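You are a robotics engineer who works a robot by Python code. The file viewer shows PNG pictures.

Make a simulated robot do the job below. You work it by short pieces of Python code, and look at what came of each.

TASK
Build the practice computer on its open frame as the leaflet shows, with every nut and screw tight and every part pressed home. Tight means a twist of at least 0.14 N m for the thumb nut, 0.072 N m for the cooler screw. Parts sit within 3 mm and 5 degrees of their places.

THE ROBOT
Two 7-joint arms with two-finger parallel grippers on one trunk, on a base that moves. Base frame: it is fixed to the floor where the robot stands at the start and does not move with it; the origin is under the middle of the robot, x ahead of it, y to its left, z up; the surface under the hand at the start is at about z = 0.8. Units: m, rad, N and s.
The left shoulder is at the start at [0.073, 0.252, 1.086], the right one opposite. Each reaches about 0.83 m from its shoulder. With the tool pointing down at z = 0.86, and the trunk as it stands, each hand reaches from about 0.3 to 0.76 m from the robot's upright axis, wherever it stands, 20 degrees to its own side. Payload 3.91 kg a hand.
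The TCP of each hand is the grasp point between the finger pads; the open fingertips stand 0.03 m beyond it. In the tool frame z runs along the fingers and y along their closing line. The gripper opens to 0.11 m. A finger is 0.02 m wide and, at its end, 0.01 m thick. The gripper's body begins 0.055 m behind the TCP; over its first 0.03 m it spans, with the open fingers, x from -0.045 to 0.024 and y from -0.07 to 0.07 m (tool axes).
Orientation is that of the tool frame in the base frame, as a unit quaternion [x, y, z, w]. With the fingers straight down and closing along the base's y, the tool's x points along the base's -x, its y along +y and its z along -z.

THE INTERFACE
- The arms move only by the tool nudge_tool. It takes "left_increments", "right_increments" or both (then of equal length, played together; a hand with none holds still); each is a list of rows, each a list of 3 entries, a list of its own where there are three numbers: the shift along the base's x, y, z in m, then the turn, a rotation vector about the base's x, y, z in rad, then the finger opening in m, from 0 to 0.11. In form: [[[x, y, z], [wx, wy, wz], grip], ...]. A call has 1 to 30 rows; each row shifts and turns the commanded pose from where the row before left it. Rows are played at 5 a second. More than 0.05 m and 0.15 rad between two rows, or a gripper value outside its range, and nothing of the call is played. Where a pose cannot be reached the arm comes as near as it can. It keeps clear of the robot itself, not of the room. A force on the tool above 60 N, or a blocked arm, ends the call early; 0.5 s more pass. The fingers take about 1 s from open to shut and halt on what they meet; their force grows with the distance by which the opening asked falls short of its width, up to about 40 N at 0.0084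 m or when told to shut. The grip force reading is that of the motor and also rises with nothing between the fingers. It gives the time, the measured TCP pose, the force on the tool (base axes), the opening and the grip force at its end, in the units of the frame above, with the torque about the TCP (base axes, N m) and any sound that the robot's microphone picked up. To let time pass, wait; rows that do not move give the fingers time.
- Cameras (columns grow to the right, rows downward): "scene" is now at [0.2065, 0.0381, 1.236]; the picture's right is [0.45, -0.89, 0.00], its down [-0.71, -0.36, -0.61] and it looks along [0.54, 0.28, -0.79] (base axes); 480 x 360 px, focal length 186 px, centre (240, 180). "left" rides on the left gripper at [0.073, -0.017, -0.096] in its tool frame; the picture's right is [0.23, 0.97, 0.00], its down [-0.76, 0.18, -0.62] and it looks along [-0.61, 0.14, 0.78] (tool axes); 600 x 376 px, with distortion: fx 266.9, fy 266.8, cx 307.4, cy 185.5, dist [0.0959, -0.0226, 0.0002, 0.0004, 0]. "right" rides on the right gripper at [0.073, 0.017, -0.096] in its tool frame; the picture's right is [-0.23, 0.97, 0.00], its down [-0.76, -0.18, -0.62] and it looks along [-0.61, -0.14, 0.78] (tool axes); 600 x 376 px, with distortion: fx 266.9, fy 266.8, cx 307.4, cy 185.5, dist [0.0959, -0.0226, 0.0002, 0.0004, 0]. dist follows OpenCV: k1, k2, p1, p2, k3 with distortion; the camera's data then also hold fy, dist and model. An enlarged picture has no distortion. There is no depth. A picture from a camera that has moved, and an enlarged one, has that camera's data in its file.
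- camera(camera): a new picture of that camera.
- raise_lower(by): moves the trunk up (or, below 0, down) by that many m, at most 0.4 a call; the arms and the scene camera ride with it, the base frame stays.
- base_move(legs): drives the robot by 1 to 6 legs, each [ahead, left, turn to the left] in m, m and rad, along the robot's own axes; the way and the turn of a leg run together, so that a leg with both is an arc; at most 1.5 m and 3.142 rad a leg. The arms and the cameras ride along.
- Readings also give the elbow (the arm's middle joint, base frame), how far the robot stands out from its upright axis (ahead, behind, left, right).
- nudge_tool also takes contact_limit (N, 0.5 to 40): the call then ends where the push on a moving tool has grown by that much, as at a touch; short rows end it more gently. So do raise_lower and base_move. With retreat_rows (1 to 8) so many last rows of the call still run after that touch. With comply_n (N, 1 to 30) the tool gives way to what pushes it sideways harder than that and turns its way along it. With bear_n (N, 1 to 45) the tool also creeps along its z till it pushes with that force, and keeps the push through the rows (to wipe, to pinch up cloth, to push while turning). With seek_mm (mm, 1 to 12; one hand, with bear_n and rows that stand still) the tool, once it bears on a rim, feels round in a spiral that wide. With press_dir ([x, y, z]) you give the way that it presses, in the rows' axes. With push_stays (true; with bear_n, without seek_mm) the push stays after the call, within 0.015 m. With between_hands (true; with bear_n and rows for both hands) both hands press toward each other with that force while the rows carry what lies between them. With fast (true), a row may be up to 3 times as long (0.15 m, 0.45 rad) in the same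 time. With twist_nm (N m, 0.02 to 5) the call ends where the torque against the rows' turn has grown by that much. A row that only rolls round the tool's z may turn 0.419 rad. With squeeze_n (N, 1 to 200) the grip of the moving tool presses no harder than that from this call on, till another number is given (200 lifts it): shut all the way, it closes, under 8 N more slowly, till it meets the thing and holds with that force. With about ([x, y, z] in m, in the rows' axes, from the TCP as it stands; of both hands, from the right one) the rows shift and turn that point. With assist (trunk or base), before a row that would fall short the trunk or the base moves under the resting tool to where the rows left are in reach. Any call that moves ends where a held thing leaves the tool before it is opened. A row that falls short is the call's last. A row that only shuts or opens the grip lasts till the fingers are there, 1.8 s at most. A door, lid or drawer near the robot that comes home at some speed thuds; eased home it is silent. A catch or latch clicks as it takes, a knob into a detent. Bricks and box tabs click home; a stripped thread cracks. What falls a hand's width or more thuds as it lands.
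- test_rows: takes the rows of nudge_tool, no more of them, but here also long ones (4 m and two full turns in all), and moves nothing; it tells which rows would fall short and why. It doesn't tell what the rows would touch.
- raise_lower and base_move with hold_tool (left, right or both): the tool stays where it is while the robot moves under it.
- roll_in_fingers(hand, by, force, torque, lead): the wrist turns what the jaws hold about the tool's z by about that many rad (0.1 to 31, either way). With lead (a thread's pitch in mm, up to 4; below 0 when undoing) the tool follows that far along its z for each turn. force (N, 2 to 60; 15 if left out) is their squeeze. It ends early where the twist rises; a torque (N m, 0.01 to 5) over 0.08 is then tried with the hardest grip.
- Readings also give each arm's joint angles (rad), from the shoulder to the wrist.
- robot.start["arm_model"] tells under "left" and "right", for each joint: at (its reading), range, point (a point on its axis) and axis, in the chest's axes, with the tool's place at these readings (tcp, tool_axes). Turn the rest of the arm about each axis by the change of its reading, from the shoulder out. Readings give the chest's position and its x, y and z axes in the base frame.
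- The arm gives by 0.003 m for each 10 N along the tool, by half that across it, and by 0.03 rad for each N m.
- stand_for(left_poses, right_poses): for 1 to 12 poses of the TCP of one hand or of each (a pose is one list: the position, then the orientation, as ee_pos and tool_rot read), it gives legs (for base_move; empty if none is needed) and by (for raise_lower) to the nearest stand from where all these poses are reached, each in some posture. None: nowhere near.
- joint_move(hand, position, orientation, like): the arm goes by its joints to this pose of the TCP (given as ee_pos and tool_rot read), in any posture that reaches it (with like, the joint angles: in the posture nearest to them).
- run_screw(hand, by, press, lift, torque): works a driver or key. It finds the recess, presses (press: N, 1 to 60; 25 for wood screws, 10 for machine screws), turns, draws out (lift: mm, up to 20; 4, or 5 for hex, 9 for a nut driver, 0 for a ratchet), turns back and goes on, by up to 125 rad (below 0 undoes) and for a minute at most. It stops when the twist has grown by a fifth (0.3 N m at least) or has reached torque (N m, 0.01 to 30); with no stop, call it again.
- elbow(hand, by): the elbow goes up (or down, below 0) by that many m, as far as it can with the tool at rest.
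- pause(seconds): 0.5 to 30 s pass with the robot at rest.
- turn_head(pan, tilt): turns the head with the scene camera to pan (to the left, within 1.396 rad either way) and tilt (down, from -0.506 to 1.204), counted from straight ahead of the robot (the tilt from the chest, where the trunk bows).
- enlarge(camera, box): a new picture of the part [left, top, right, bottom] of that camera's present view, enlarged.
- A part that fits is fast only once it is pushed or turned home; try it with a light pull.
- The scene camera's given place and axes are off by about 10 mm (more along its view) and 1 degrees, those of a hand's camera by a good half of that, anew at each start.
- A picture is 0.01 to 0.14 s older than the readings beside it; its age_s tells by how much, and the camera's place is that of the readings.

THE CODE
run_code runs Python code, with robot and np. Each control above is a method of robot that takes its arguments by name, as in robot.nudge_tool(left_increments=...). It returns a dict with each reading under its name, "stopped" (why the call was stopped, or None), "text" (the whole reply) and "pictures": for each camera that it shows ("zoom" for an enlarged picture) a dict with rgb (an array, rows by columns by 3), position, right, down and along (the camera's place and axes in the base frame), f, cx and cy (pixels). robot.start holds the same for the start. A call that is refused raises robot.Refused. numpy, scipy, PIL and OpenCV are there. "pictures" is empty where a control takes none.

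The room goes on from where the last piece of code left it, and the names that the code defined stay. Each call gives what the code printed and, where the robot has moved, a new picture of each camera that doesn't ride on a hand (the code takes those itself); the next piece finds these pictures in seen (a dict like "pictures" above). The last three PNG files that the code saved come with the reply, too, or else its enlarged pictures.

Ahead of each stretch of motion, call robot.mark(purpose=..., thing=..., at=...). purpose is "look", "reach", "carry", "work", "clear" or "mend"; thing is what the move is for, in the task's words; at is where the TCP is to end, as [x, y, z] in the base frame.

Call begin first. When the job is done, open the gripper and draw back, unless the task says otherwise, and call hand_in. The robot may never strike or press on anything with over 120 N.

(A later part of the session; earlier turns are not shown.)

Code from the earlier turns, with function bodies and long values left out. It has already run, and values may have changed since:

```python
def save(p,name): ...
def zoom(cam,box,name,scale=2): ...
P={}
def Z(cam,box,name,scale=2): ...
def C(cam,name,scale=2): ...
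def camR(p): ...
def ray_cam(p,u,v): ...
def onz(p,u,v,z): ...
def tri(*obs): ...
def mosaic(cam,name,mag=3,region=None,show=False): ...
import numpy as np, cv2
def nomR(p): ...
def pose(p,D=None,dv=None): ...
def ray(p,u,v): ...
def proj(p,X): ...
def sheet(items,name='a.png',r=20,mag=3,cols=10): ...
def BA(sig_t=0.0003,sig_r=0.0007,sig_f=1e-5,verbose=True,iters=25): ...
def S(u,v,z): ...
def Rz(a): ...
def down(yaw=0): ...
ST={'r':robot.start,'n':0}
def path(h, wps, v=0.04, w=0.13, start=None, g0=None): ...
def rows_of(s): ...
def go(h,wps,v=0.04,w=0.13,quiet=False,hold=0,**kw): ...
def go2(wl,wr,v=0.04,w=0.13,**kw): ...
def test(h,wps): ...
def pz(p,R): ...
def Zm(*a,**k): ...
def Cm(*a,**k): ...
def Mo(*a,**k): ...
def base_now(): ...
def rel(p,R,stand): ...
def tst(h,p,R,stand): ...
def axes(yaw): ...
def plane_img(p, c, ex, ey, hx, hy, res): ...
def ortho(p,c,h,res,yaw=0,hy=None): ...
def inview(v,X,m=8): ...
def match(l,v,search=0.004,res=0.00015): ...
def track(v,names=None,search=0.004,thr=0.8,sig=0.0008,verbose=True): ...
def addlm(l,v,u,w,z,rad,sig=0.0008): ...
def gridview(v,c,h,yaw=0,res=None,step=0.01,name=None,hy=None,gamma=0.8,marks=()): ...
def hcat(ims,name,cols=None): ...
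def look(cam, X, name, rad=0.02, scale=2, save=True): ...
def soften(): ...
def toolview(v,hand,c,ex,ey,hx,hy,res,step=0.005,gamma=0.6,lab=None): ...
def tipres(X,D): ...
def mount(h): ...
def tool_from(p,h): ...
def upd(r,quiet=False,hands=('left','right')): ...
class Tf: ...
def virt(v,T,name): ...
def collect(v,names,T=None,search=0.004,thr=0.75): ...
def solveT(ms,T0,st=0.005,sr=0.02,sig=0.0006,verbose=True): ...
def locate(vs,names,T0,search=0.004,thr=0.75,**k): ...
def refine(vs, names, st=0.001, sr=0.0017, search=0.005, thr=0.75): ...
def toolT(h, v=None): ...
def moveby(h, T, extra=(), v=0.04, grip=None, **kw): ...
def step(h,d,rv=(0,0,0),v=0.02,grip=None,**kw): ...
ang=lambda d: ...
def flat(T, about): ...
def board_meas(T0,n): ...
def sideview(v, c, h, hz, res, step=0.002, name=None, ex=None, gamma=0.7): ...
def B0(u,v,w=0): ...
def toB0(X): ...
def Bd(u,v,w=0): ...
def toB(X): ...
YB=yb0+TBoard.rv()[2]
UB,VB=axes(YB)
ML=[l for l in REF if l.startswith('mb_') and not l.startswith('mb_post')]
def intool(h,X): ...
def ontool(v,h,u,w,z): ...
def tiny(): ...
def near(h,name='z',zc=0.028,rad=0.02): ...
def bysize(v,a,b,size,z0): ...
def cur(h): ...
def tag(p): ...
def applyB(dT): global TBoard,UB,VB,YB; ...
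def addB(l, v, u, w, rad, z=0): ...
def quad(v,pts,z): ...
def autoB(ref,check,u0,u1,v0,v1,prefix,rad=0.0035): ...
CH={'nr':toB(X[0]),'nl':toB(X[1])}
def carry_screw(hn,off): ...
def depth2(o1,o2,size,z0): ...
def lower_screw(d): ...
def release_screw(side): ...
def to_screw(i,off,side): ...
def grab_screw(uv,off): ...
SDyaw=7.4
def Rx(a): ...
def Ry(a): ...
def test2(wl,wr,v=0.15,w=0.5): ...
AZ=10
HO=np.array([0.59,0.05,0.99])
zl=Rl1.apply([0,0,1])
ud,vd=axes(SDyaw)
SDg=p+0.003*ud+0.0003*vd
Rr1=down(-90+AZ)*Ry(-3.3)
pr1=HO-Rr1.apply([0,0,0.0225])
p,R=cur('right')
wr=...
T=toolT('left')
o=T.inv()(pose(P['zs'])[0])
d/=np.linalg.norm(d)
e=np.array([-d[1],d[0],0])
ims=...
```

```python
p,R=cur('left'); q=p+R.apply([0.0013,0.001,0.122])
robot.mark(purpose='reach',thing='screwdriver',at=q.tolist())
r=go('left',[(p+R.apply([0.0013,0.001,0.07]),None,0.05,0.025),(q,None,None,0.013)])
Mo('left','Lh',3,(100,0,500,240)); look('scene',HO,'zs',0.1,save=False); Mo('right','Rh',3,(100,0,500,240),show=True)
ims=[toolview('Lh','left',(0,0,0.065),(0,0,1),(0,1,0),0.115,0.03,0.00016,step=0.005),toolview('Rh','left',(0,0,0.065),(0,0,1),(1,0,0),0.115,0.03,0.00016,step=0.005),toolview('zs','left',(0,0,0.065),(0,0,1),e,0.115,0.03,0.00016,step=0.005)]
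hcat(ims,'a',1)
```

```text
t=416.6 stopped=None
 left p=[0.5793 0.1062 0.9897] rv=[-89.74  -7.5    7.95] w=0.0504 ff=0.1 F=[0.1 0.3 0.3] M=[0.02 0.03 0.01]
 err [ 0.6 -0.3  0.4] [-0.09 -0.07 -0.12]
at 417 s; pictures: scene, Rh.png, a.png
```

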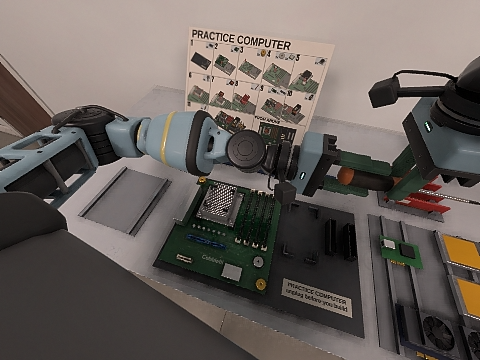

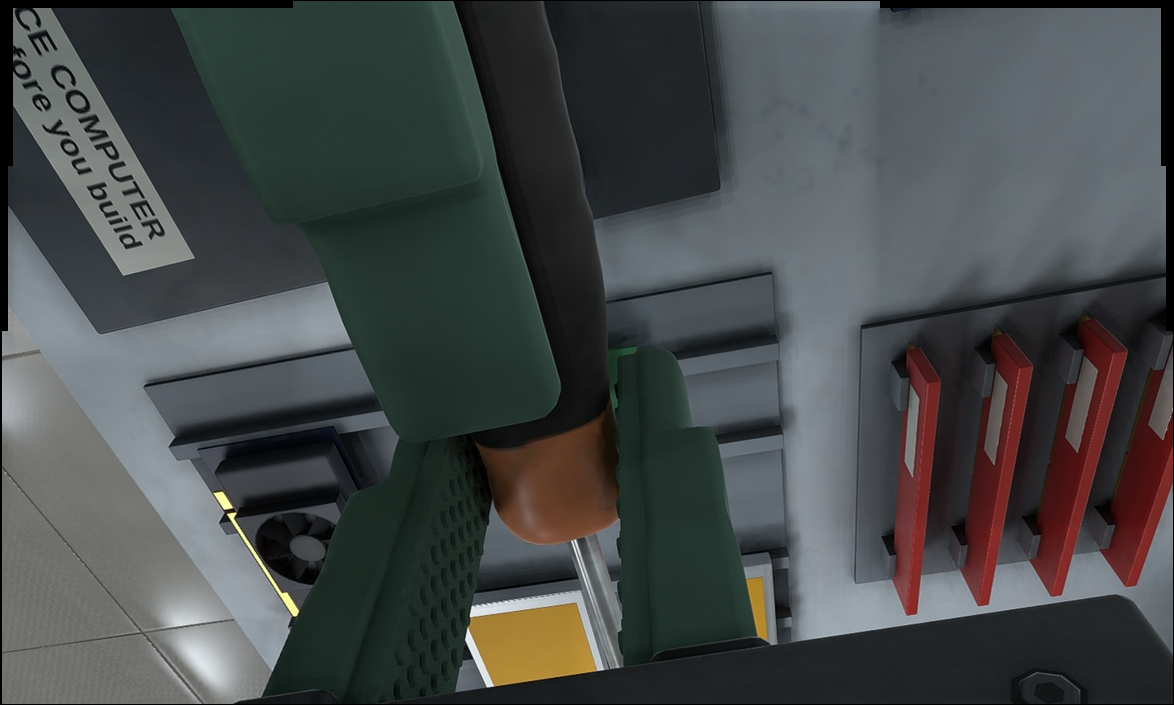

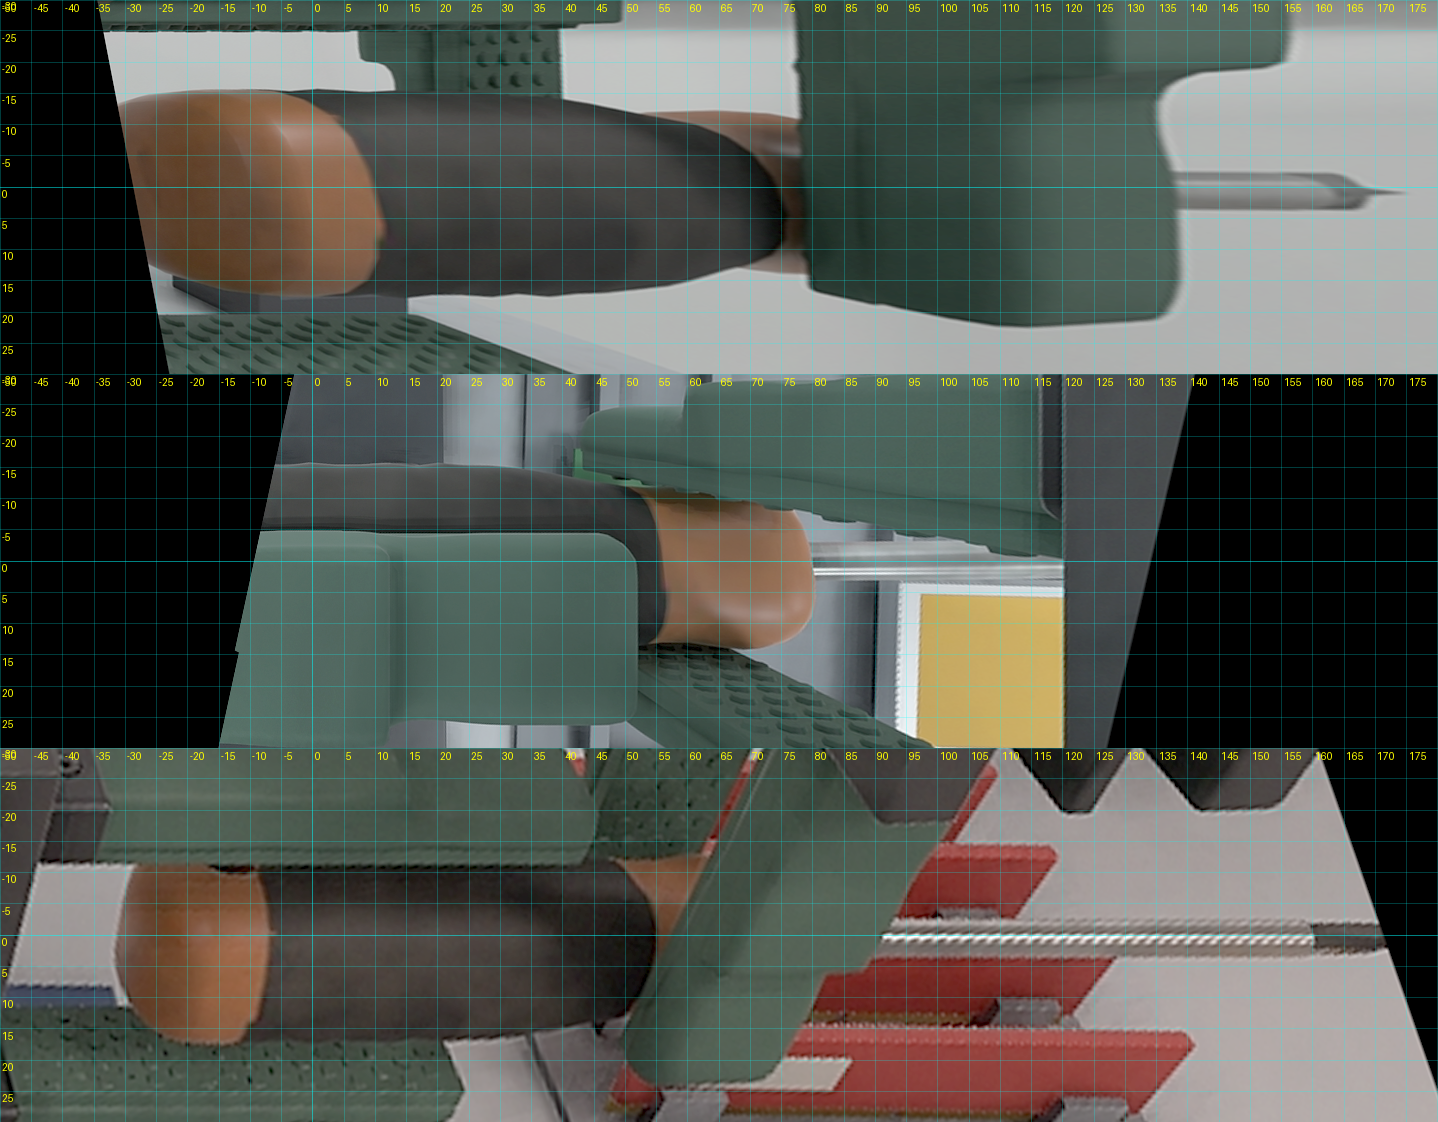

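```python
p,R=cur('left')
r=go('left',[(p+R.apply([0,0.0007,0]),None,0.036),(None,None,0.0),(None,None,0.0),(None,None,0.0)],squeeze_n=200,hold=1)
print(ST['r']['right_wrist_force'])
HOl=cur('left'); HOr=cur('right')
p,R=cur('right'); robot.mark(purpose='clear',thing='screwdriver',at=(p+[0,-0.04,0.06]).tolist())
if ST['r']['left_finger_force']>30 and ST['r']['left_width']>0.028:
    r=go('right',[(None,None,0.04),(None,None,0.045),(None,None,0.045),(p+[0,0,0.03],None,None,0.012),(p+[0.004,-0.025,0.05],None,None,0.02)])
    Mo('left','Lh',3,(200,0,400,240),show=True); look('scene',HO+zl*0.03,'zs',0.11,save=False)
    ims=[toolview('Lh','left',(0,0,0.065),(0,0,1),(0,1,0),0.115,0.02,0.00016,step=0.005),toolview('zs','left',(0,0,0.065),(0,0,1),e,0.115,0.02,0.00016,step=0.005)]
    hcat(ims,'a',1)
```

```text
t=418.2 stopped=None
 left p=[0.579  0.1059 0.9895] rv=[-89.82  -7.6    7.96] w=0.0286 ff=40.0 F=[ 0.6 -0.3  0.8] M=[-0.04 -0.03 -0.03]
 >> left_mean force: [-0.11, 0.27, 1.6] | right_mean force: [-0.31, -0.09, -2.34]
 err [-0.2 -0.3  0.5] [-0.07 -0.07  0.06]
[0.4, -0.2, -2.1]
t=420.9 stopped=None
 right p=[0.594  0.0267 1.0614] rv=[ -2.23  -2.49 -79.92] w=0.0453 ff=0.1 F=[-0.6 -0.5  0.5] M=[-0.02  0.03  0.03]
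 err [ 1.6 -0.1 -0.1] [ 0.01 -0.07  0.04]
at 421 s; pictures: scene, Lh.png, a.png
```

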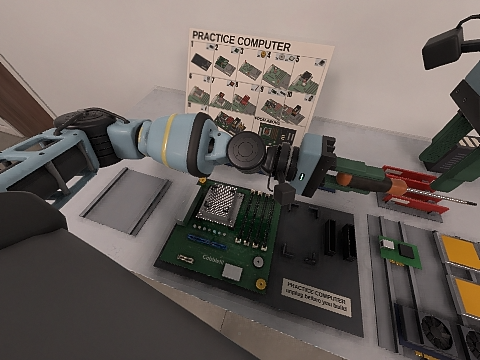

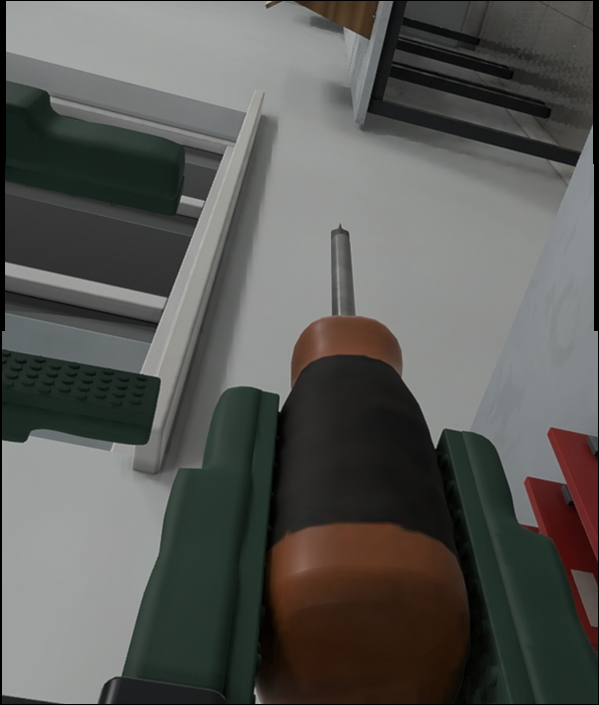

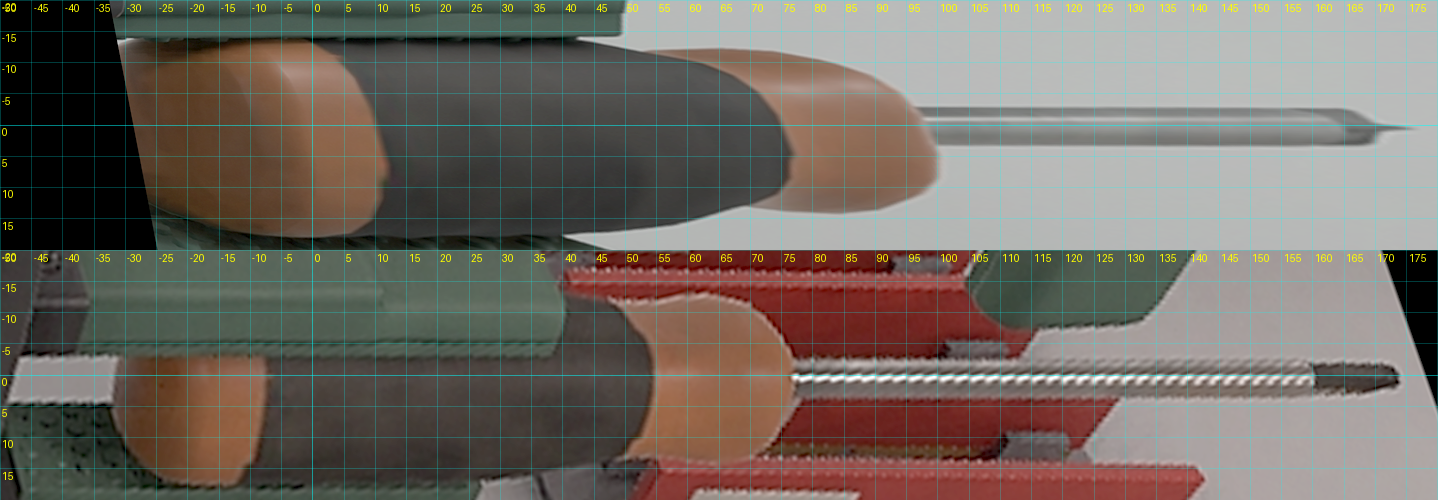

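```python
TIP=np.array([0.0,0.0004,0.1743])
SH={k:Bd(CH[k][0],CH[k][1]-0.2,0) for k in CH}
for k_ in SH: SH[k_][2]=0.8457
Rd=down(YB); tgt=SH['fr']+[0,0,0.008]-Rd.apply(TIP); p,R=cur('left')
wl=[(p+[0,0.03,0.02],None,None,0.02),(tgt-0.035*VB+[0,0,0.03],Rd,None),(tgt,None,None,0.012)]
t=test('left',wl+[(tgt+[0,0,-0.012],None,None)]); print(t)
if t.startswith('every'):
    robot.mark(purpose='carry',thing='screwdriver',at=tgt.tolist())
    go('left',wl); print(ST['r']['left_joint angles'],ST['r']['left_elbow'])
    look('left',SH['fr'],'z',0.015); look('scene',SH['fr'],'zs',0.015); look('right',SH['fr'],'zr',0.015)
```

```text
every row is in reach
t=425.1 stopped=None
 left p=[0.5432 0.307  1.0276] rv=[-0.14 -0.21 10.47] w=0.0286 ff=39.6 F=[-0.7  0.1 -1.1] M=[-0.02  0.    0.01]
 err [ 0.   1.6 -0.4] [-0.12 -0.23 -0.1 ]
[2.649, 0.627, -1.799, 1.957, 2.007, -1.503, 1.452] [0.4254, 0.5906, 1.2268]
at 425 s; pictures: scene, z.png, zs.png, zr.png
```

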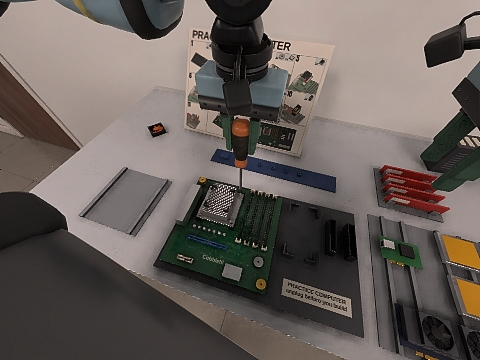

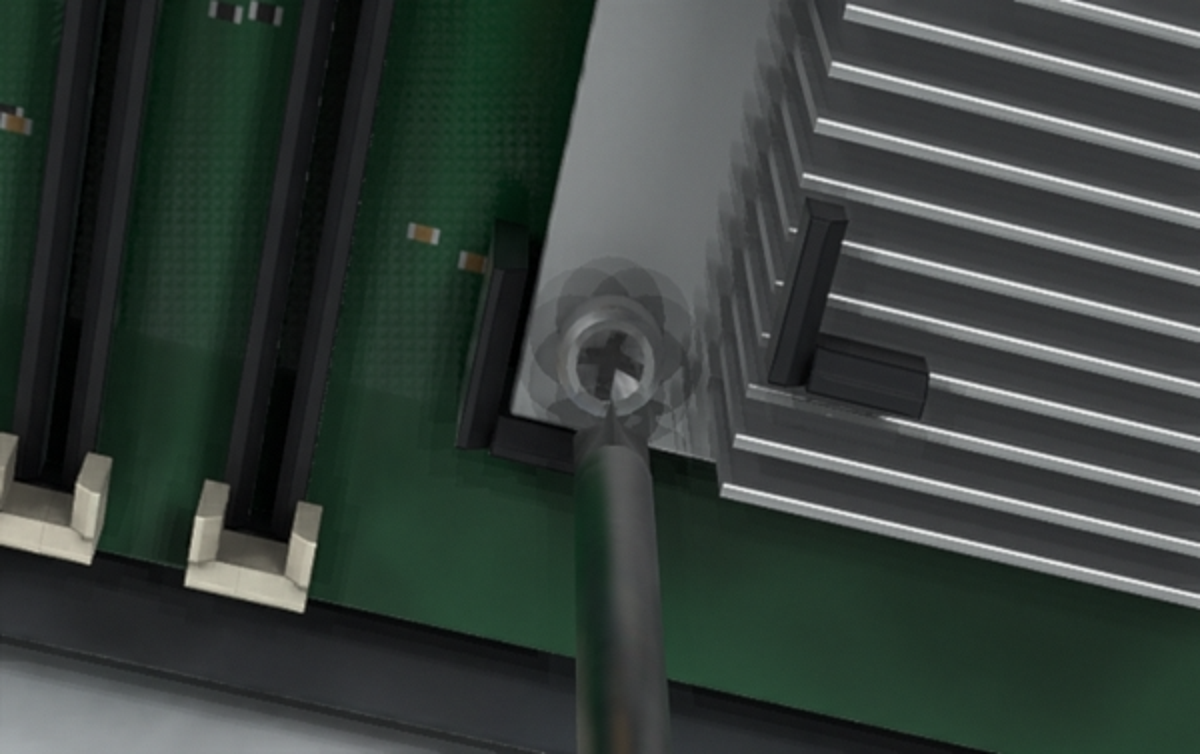

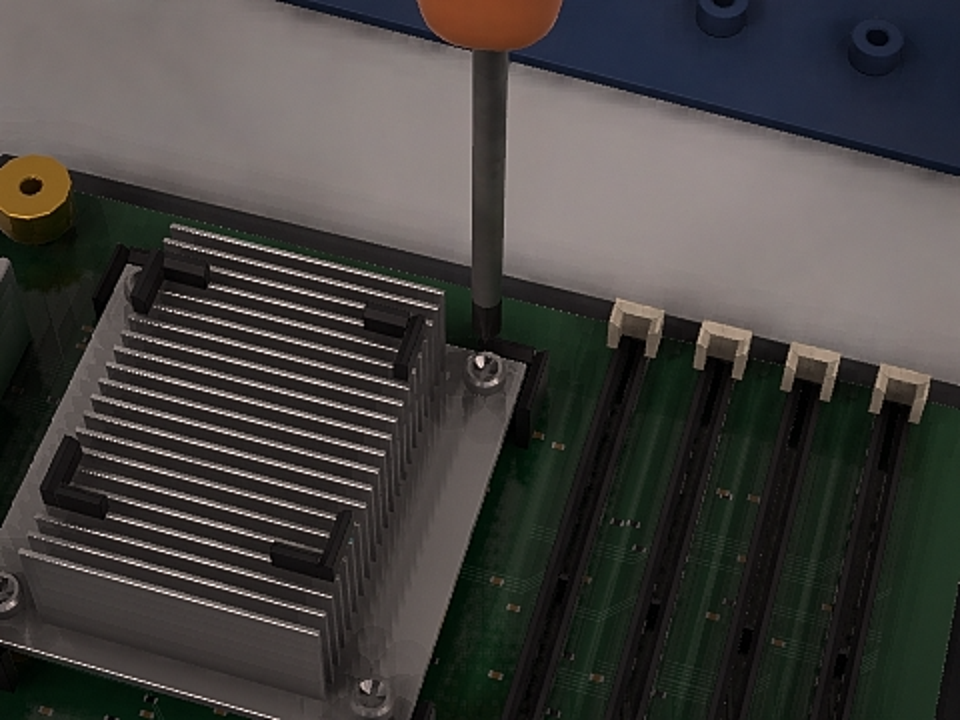

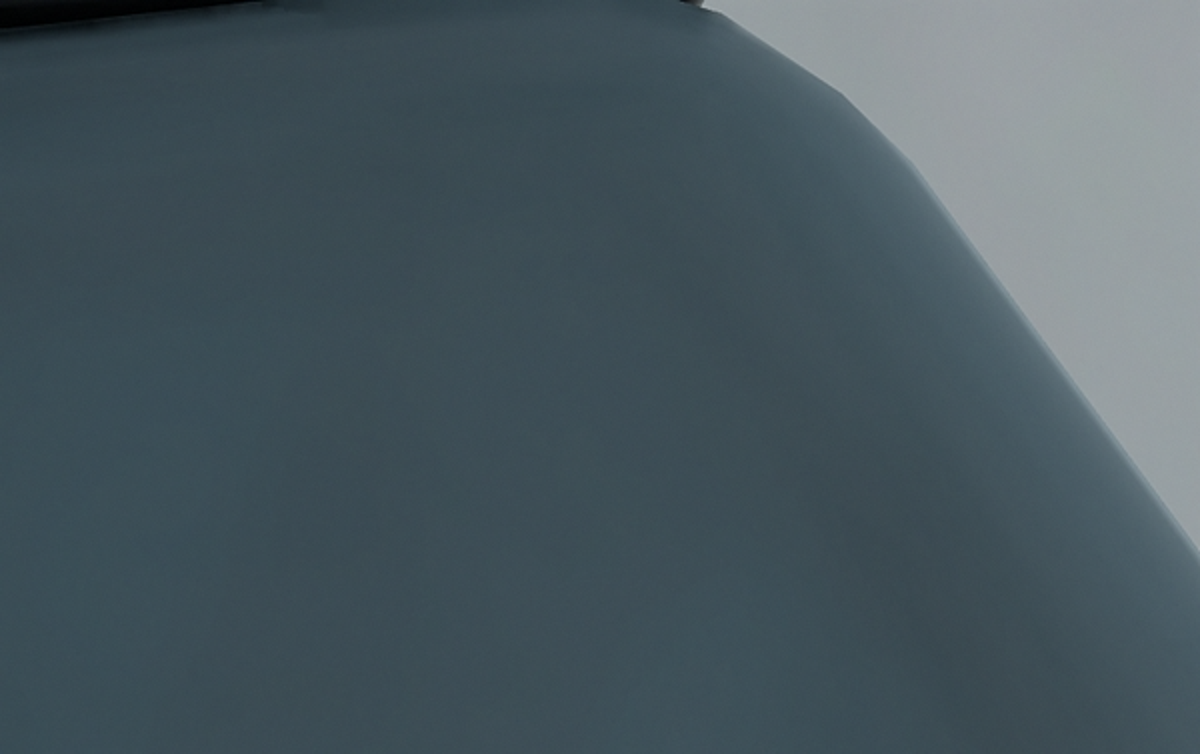

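```python
def tipoff(head,tip):
    a=onz('z',*head,0.8455); b=ontool('z','left',*tip,0.1743); print('tip in tool',toolT('left').inv()(b)*1000,'head-tip',(a-b)*1000); return a-b
d=tipoff((610,365),(612,397))
if np.linalg.norm(d[:2])<0.0015:
    robot.mark(purpose='work',thing='cooler screw',at=(tgt-[0,0,0.013]).tolist())
    r=upd(robot.run_screw(hand='left',by=60,press=10,lift=4,torque=0.11),hands=('left',))
    print(ST['r']['left_joint angles']); look('left',SH['fr'],'z',0.015); look('scene',SH['fr'],'zs',0.015)
```

```text
tip in tool [  1.2984   0.2465 174.3   ] head-tip [-0.2333 -0.1774 -7.8174]
t=489.4 stopped=None
 left p=[0.5386 0.3057 1.0227] rv=[ -0.7   -0.46 150.55] w=0.0286 ff=39.7 F=[-0.8  0.1 -0.3] M=[0.02 0.   0.03]
 >> turned: 16.371
[2.136, 0.595, -1.197, 1.976, 1.742, -1.92, -2.239]
at 489 s; pictures: scene, z.png, zs.png
```

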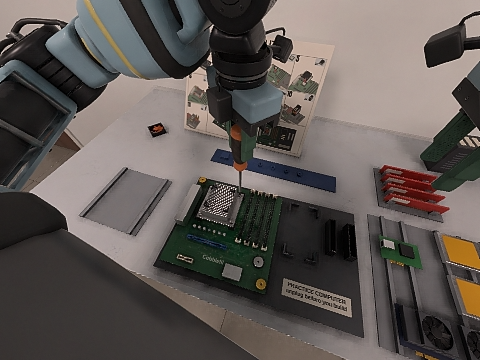

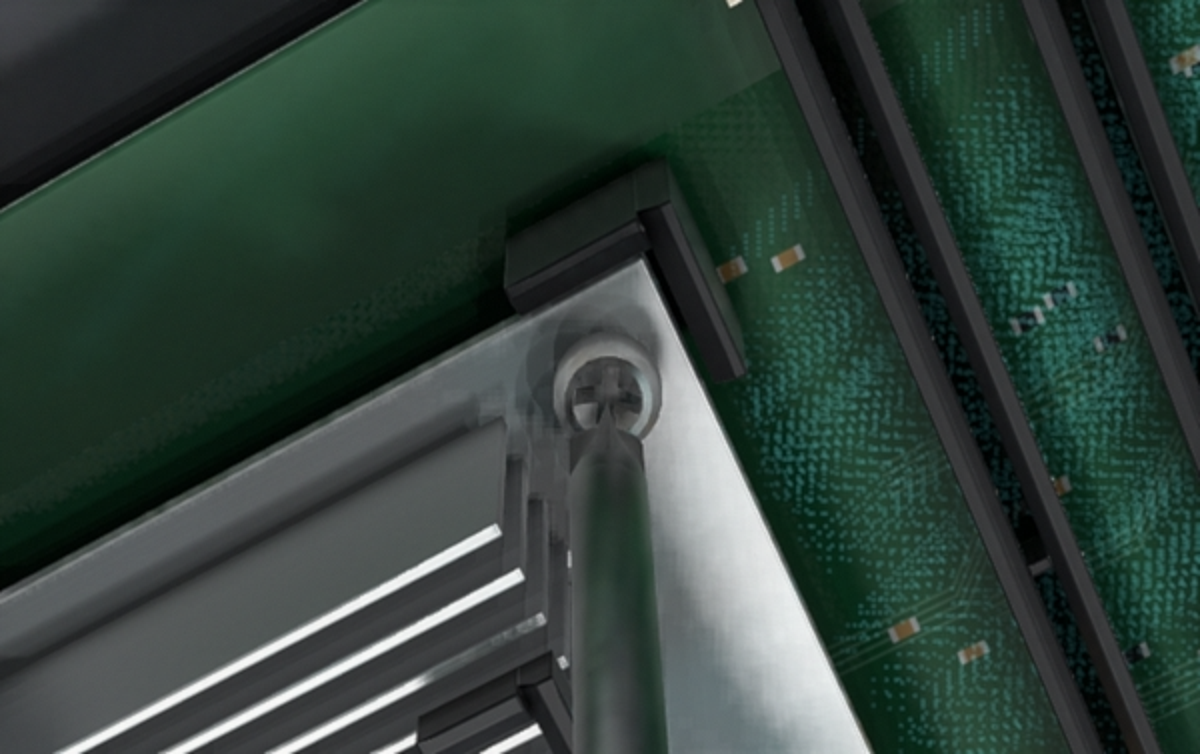

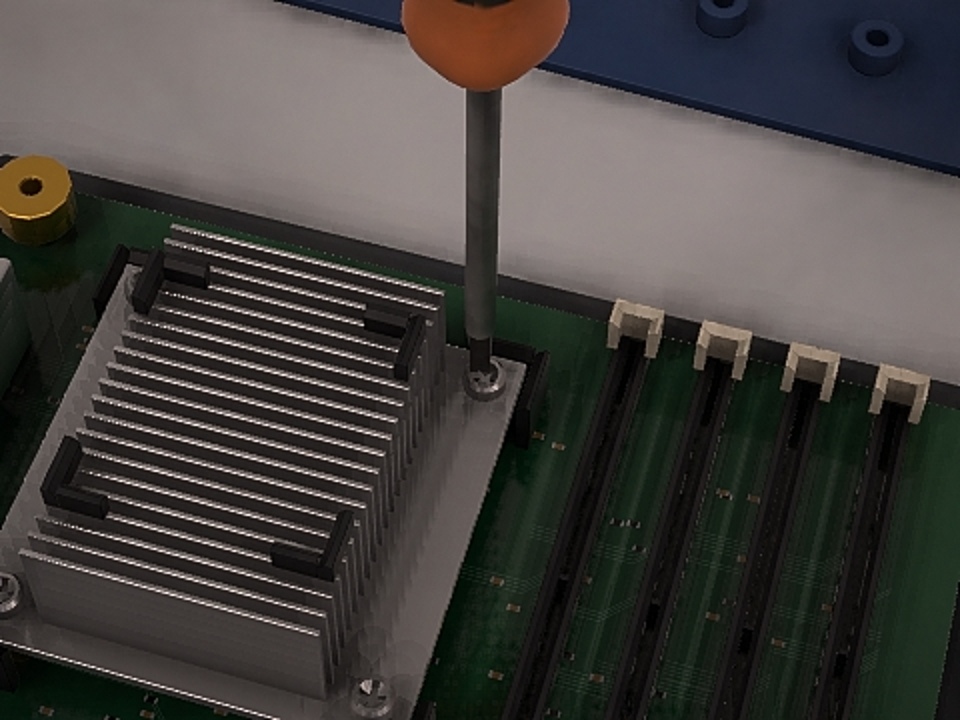

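```python
r=upd(robot.run_screw(hand='left',by=40,press=10,lift=4,torque=0.11),hands=('left',))
print(ST['r']['left_joint angles']); look('left',SH['fr'],'z',0.015); look('scene',SH['fr'],'zs',0.015)
```

```text
t=519.0 stopped=the twist has grown
 left p=[0.5392 0.3068 1.0152] rv=[ -1.13   0.13 161.55] w=0.0286 ff=40.2 F=[ 0.1 -0.4  0.4] M=[ 0.01  0.03 -0.03]
 >> turned: 9.303 | stopped: the twist has grown
[2.208, 0.628, -1.293, 1.99, 1.77, -1.834, -2.063]
at 519 s; pictures: scene, z.png, zs.png
```

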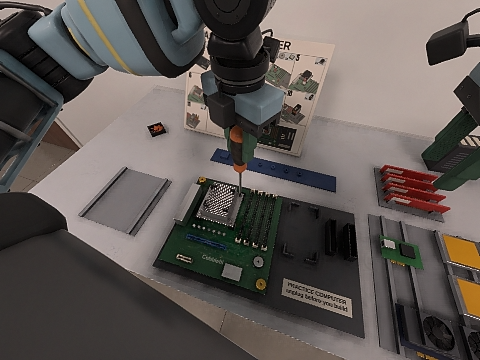

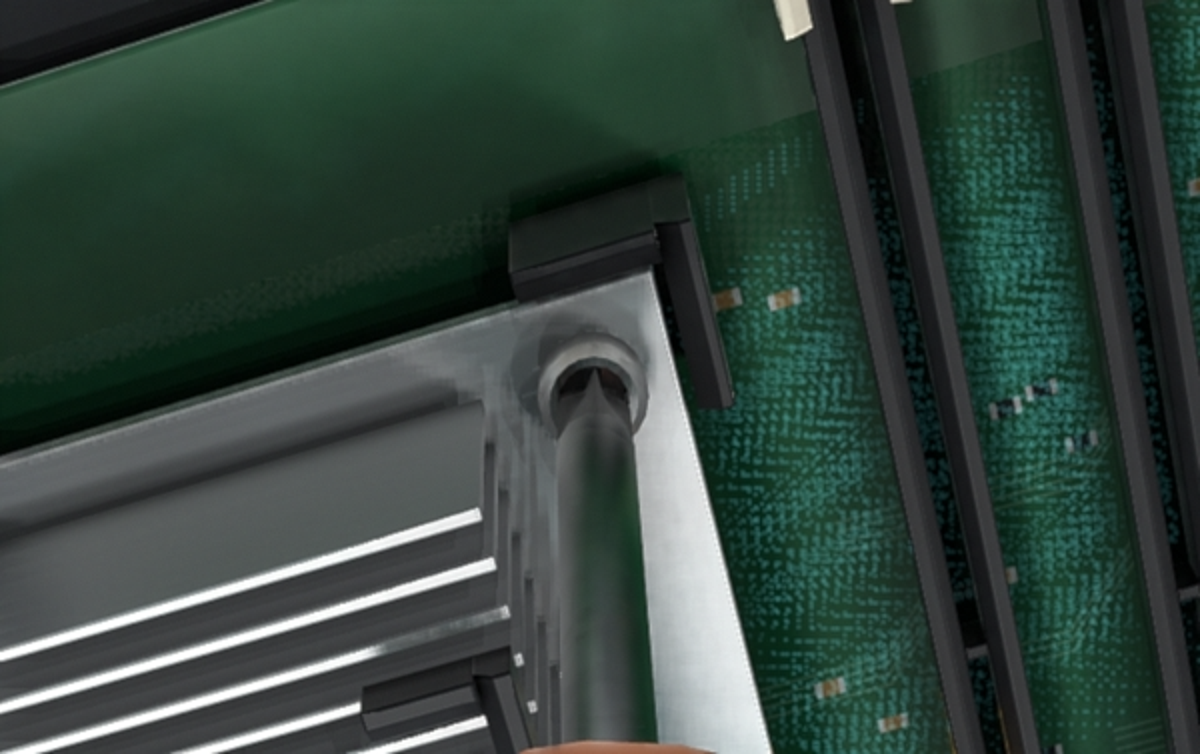

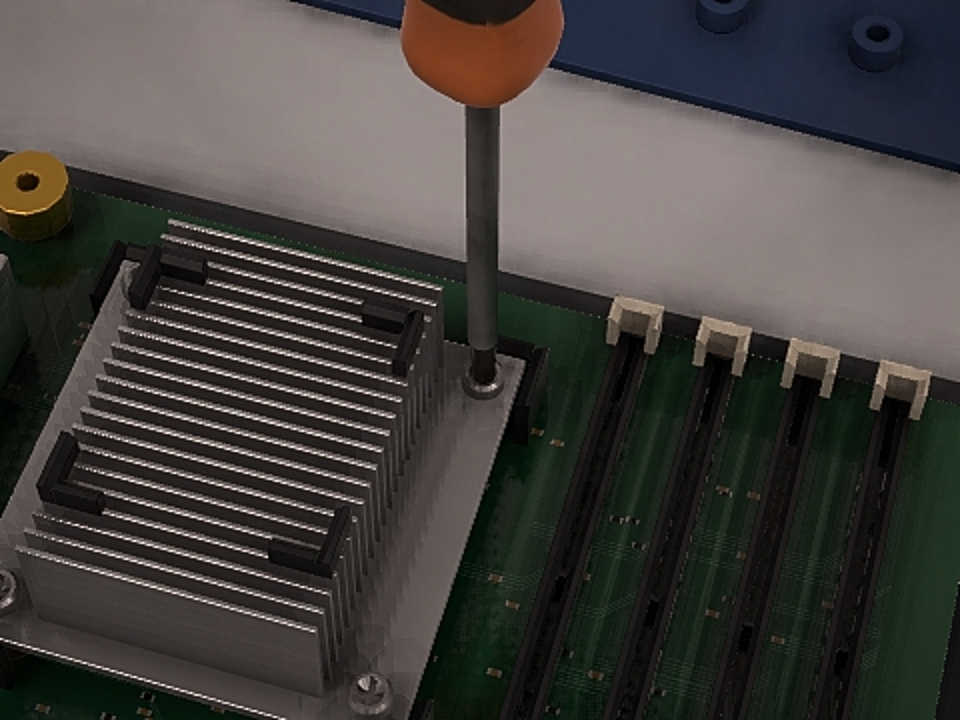

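```python
Mo('scene','Sd',5,(170,160,365,320)); refine(['Sd'],ML)
hq=Bd(*CH['fr']); hn=Bd(*CH['nr'])
hcat([sideview('zs',hq,0.01,0.014,0.00005),sideview('zs',hn,0.01,0.014,0.00005),gridview('z',hq,0.014,YB,res=0.00005,step=0.002)],'a')
```

```text
refine 88:scene n 41 med 0.28 out ['mb_r56'] [ 0.3  0.2 -1.4  0.2 -0.8  0.5]
at 519 s; pictures: a.png
```

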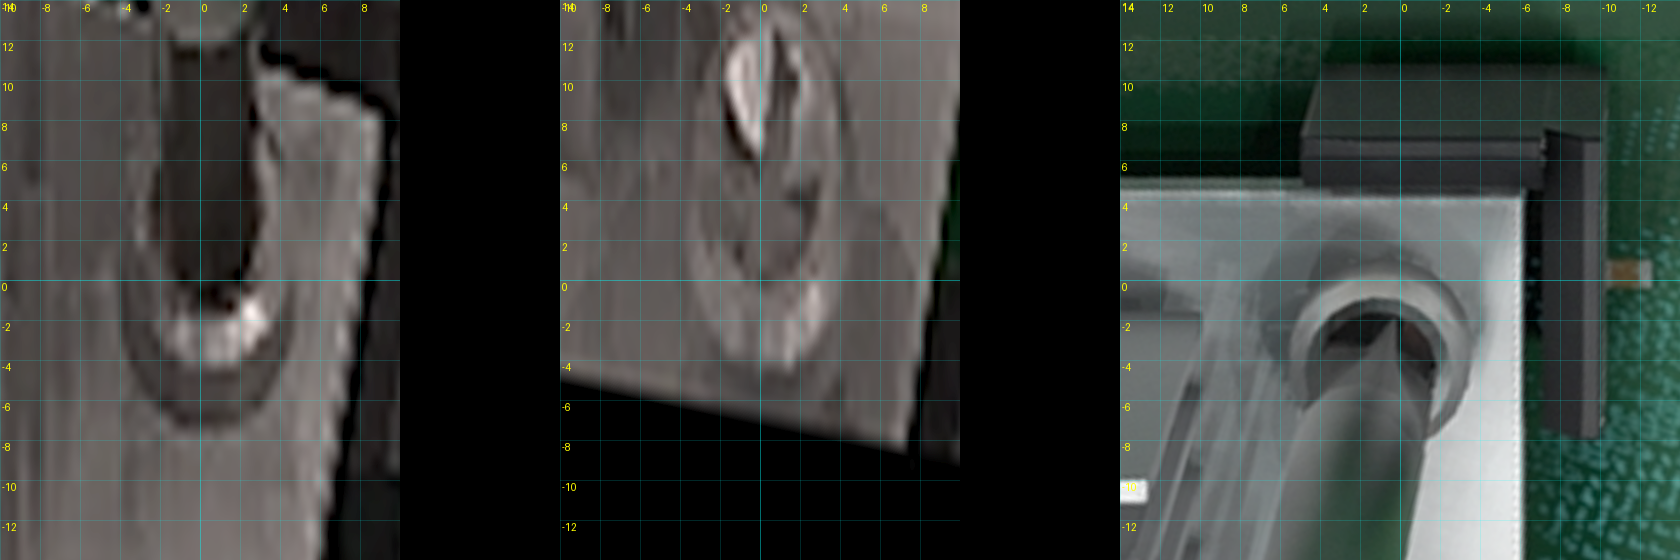

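```python
def yawof(R): x=R.apply([-1,0,0]); return np.degrees(np.arctan2(x[1],x[0]))
def to_head(n,yaw=None):
    yaw=YB if yaw is None else yaw
    p,R=cur('left'); j7=ST['r']['left_joint angles'][6]; y0=yawof(R)
    ye=YB+np.degrees(j7-1.4); y0=y0+360*round((ye-y0)/360)
    tip0=p+R.apply(TIP); tgt=SH[n]+[0,0,0.008]-down(yaw).apply(TIP)
    a=np.array([tip0[0],tip0[1],0.884+0.1743]); b=np.array([tgt[0],tgt[1],0.884+0.1743])
    f=lambda t:down(y0+(yaw-y0)*t)
    wl=[(p+R.apply([0,0,-0.008]),None,None,0.004),(a,f(0.2),None,0.012),((a+b)/2,f(0.5),None,0.02),(b,f(0.8),None,0.02),(tgt,f(1),None,0.01)]
    t=test('left',wl); print(y0,t)
    if not t.startswith('every'): return
    robot.mark(purpose='carry',thing='screwdriver',at=tgt.tolist())
    go('left',wl,w=0.149); print(ST['r']['left_joint angles']); look('left',SH[n],'z',0.015)
to_head('nl')
```

```text
-198.45106212750943 every row is in reach
t=524.9 stopped=None
 left p=[0.458  0.3646 1.0264] rv=[ 0.08  0.15 10.38] w=0.0286 ff=40.0 F=[-0.2  0.5 -0.5] M=[0.   0.04 0.03]
 err [ 2.  -1.3 -1.6] [ 0.07  0.16 -0.19]
[2.674, 0.89, -1.693, 2.29, 2.044, -1.583, 1.566]
at 525 s; pictures: scene, z.png
```

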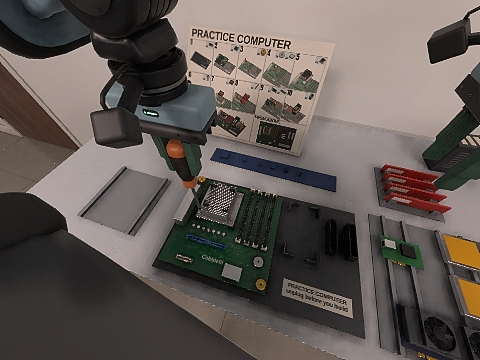

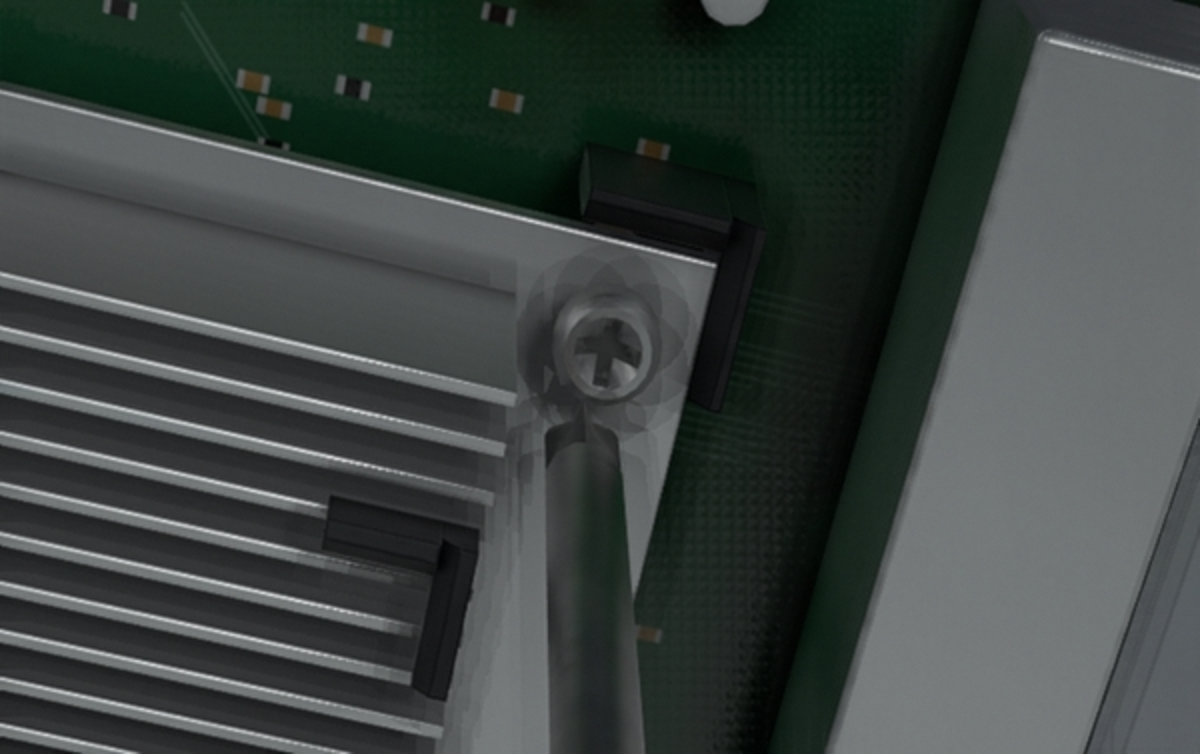

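```python
def run_it(n,d):
    if np.linalg.norm(d[:2])>0.0009: step('left',[d[0],d[1],-0.002],v=0.003)
    p,R=cur('left'); robot.mark(purpose='work',thing='cooler screw',at=(p-[0,0,0.011]).tolist())
    tot=0
    for i in range(2):
        r=upd(robot.run_screw(hand='left',by=45,press=10,lift=4,torque=0.11),hands=('left',)); tot+=r['turned']
        if r['stopped'] or 'amiss' in r['text'] or r['turned']<8: break
    print('total',tot); look('left',SH[n],'z',0.015); look('scene',SH[n],'zs',0.015)
d=tipoff((608,355),(581,393)); run_it('nl',d)
```

```text
tip in tool [  1.0329  -0.2874 174.3   ] head-tip [-1.9383  1.6872 -6.6403]
t=525.5 stopped=None
 left p=[0.4568 0.3671 1.0266] rv=[ 0.03  0.15 10.28] w=0.0286 ff=39.9 F=[ 0.9 -1.3 -1.2] M=[0.   0.   0.03]
 err [0.7 0.9 2.2] [-0.06 -0.01 -0.1 ]
t=583.2 stopped=None
 left p=[0.4534 0.3684 1.0216] rv=[ -0.58   0.47 146.77] w=0.0286 ff=39.5 F=[ 0.  -0.3 -0.2] M=[-0.01  0.    0.02]
 >> turned: 16.546
t=610.7 stopped=the twist has grown
 left p=[0.4527 0.3661 1.0148] rv=[ -0.68   0.04 165.5 ] w=0.0286 ff=40.1 F=[ 0.7 -0.6  0. ] M=[-0.04 -0.01  0.02]
 >> turned: 9.285 | stopped: the twist has grown
total 25.831
at 611 s; pictures: scene, z.png, zs.png
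```

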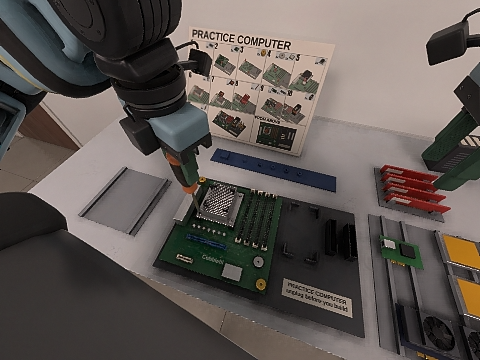

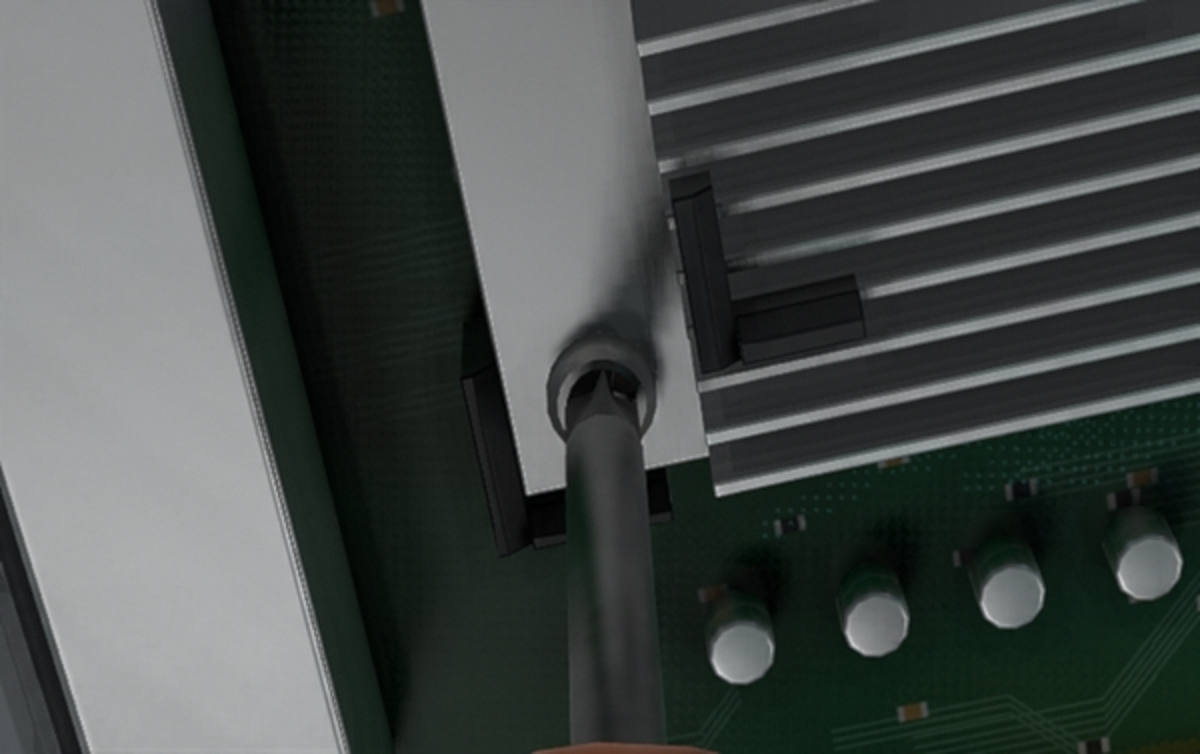

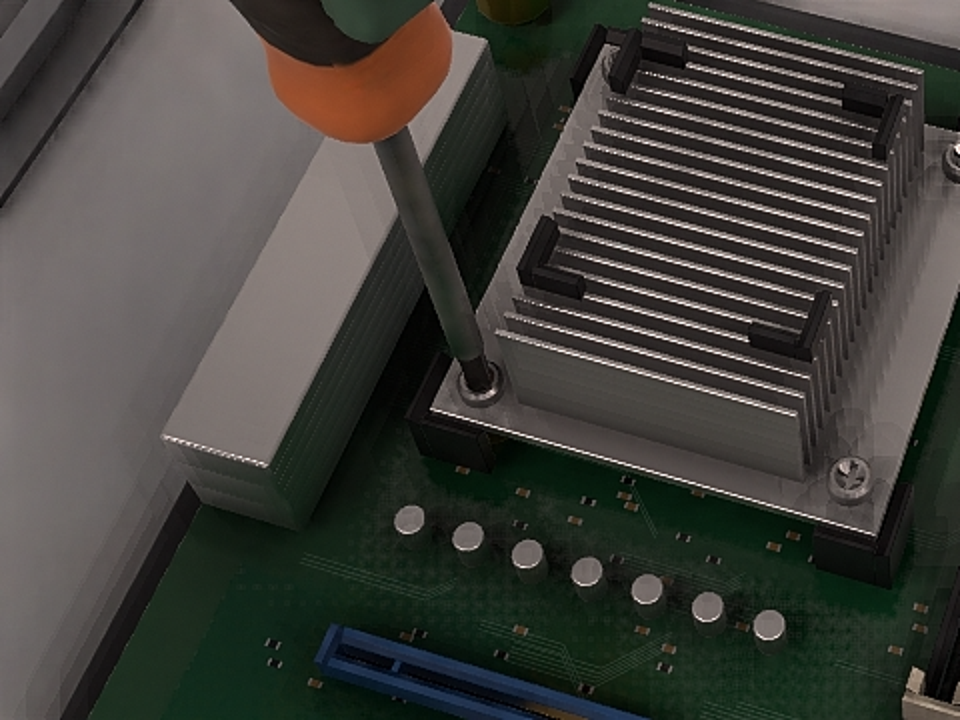

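```python
TIP=np.array([0.0009,0.0,0.1743]); to_head('fl')
```

```text
-194.49896399257165 every row is in reach
t=616.7 stopped=None
 left p=[0.5339 0.3814 1.0292] rv=[ 0.08  0.28 10.53] w=0.0286 ff=39.9 F=[ 0.8 -0.9 -1. ] M=[ 0.01 -0.02 -0.01]
 err [3.3 1.6 1.2] [ 0.05  0.28 -0.04]
[2.567, 0.857, -1.686, 2.04, 1.944, -1.648, 1.368]
at 617 s; pictures: scene, z.png
```

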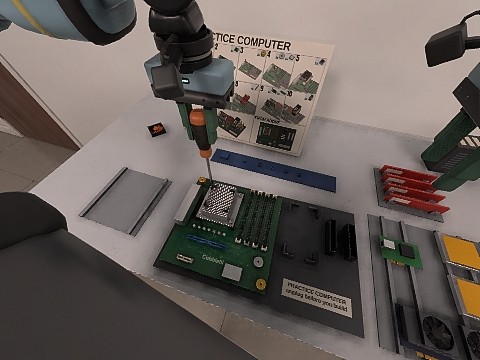

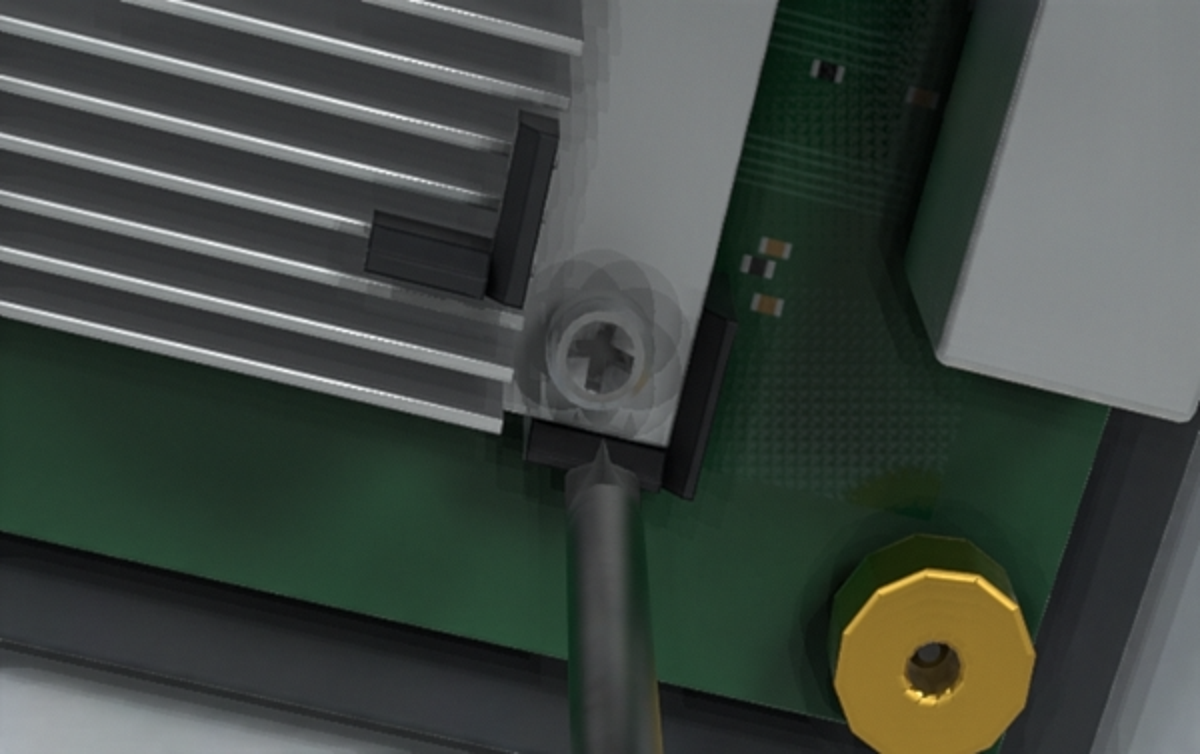

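```python
d=tipoff((600,356),(604,438)); step('left',[d[0],d[1],-0.003],v=0.003); look('left',SH['fl'],'z',0.015)
```

```text
tip in tool [  0.6694  -0.2663 174.3   ] head-tip [-3.4439 -1.7245 -9.4136]
t=617.4 stopped=None
 left p=[0.5303 0.3796 1.0252] rv=[ 0.22  0.17 10.22] w=0.0286 ff=40.0 F=[-0.8  0.7 -1.1] M=[-0.02 -0.03 -0.01]
 err [-0.1 -0.  -1. ] [ 0.15 -0.09 -0.32]
at 617 s; pictures: scene, z.png
```

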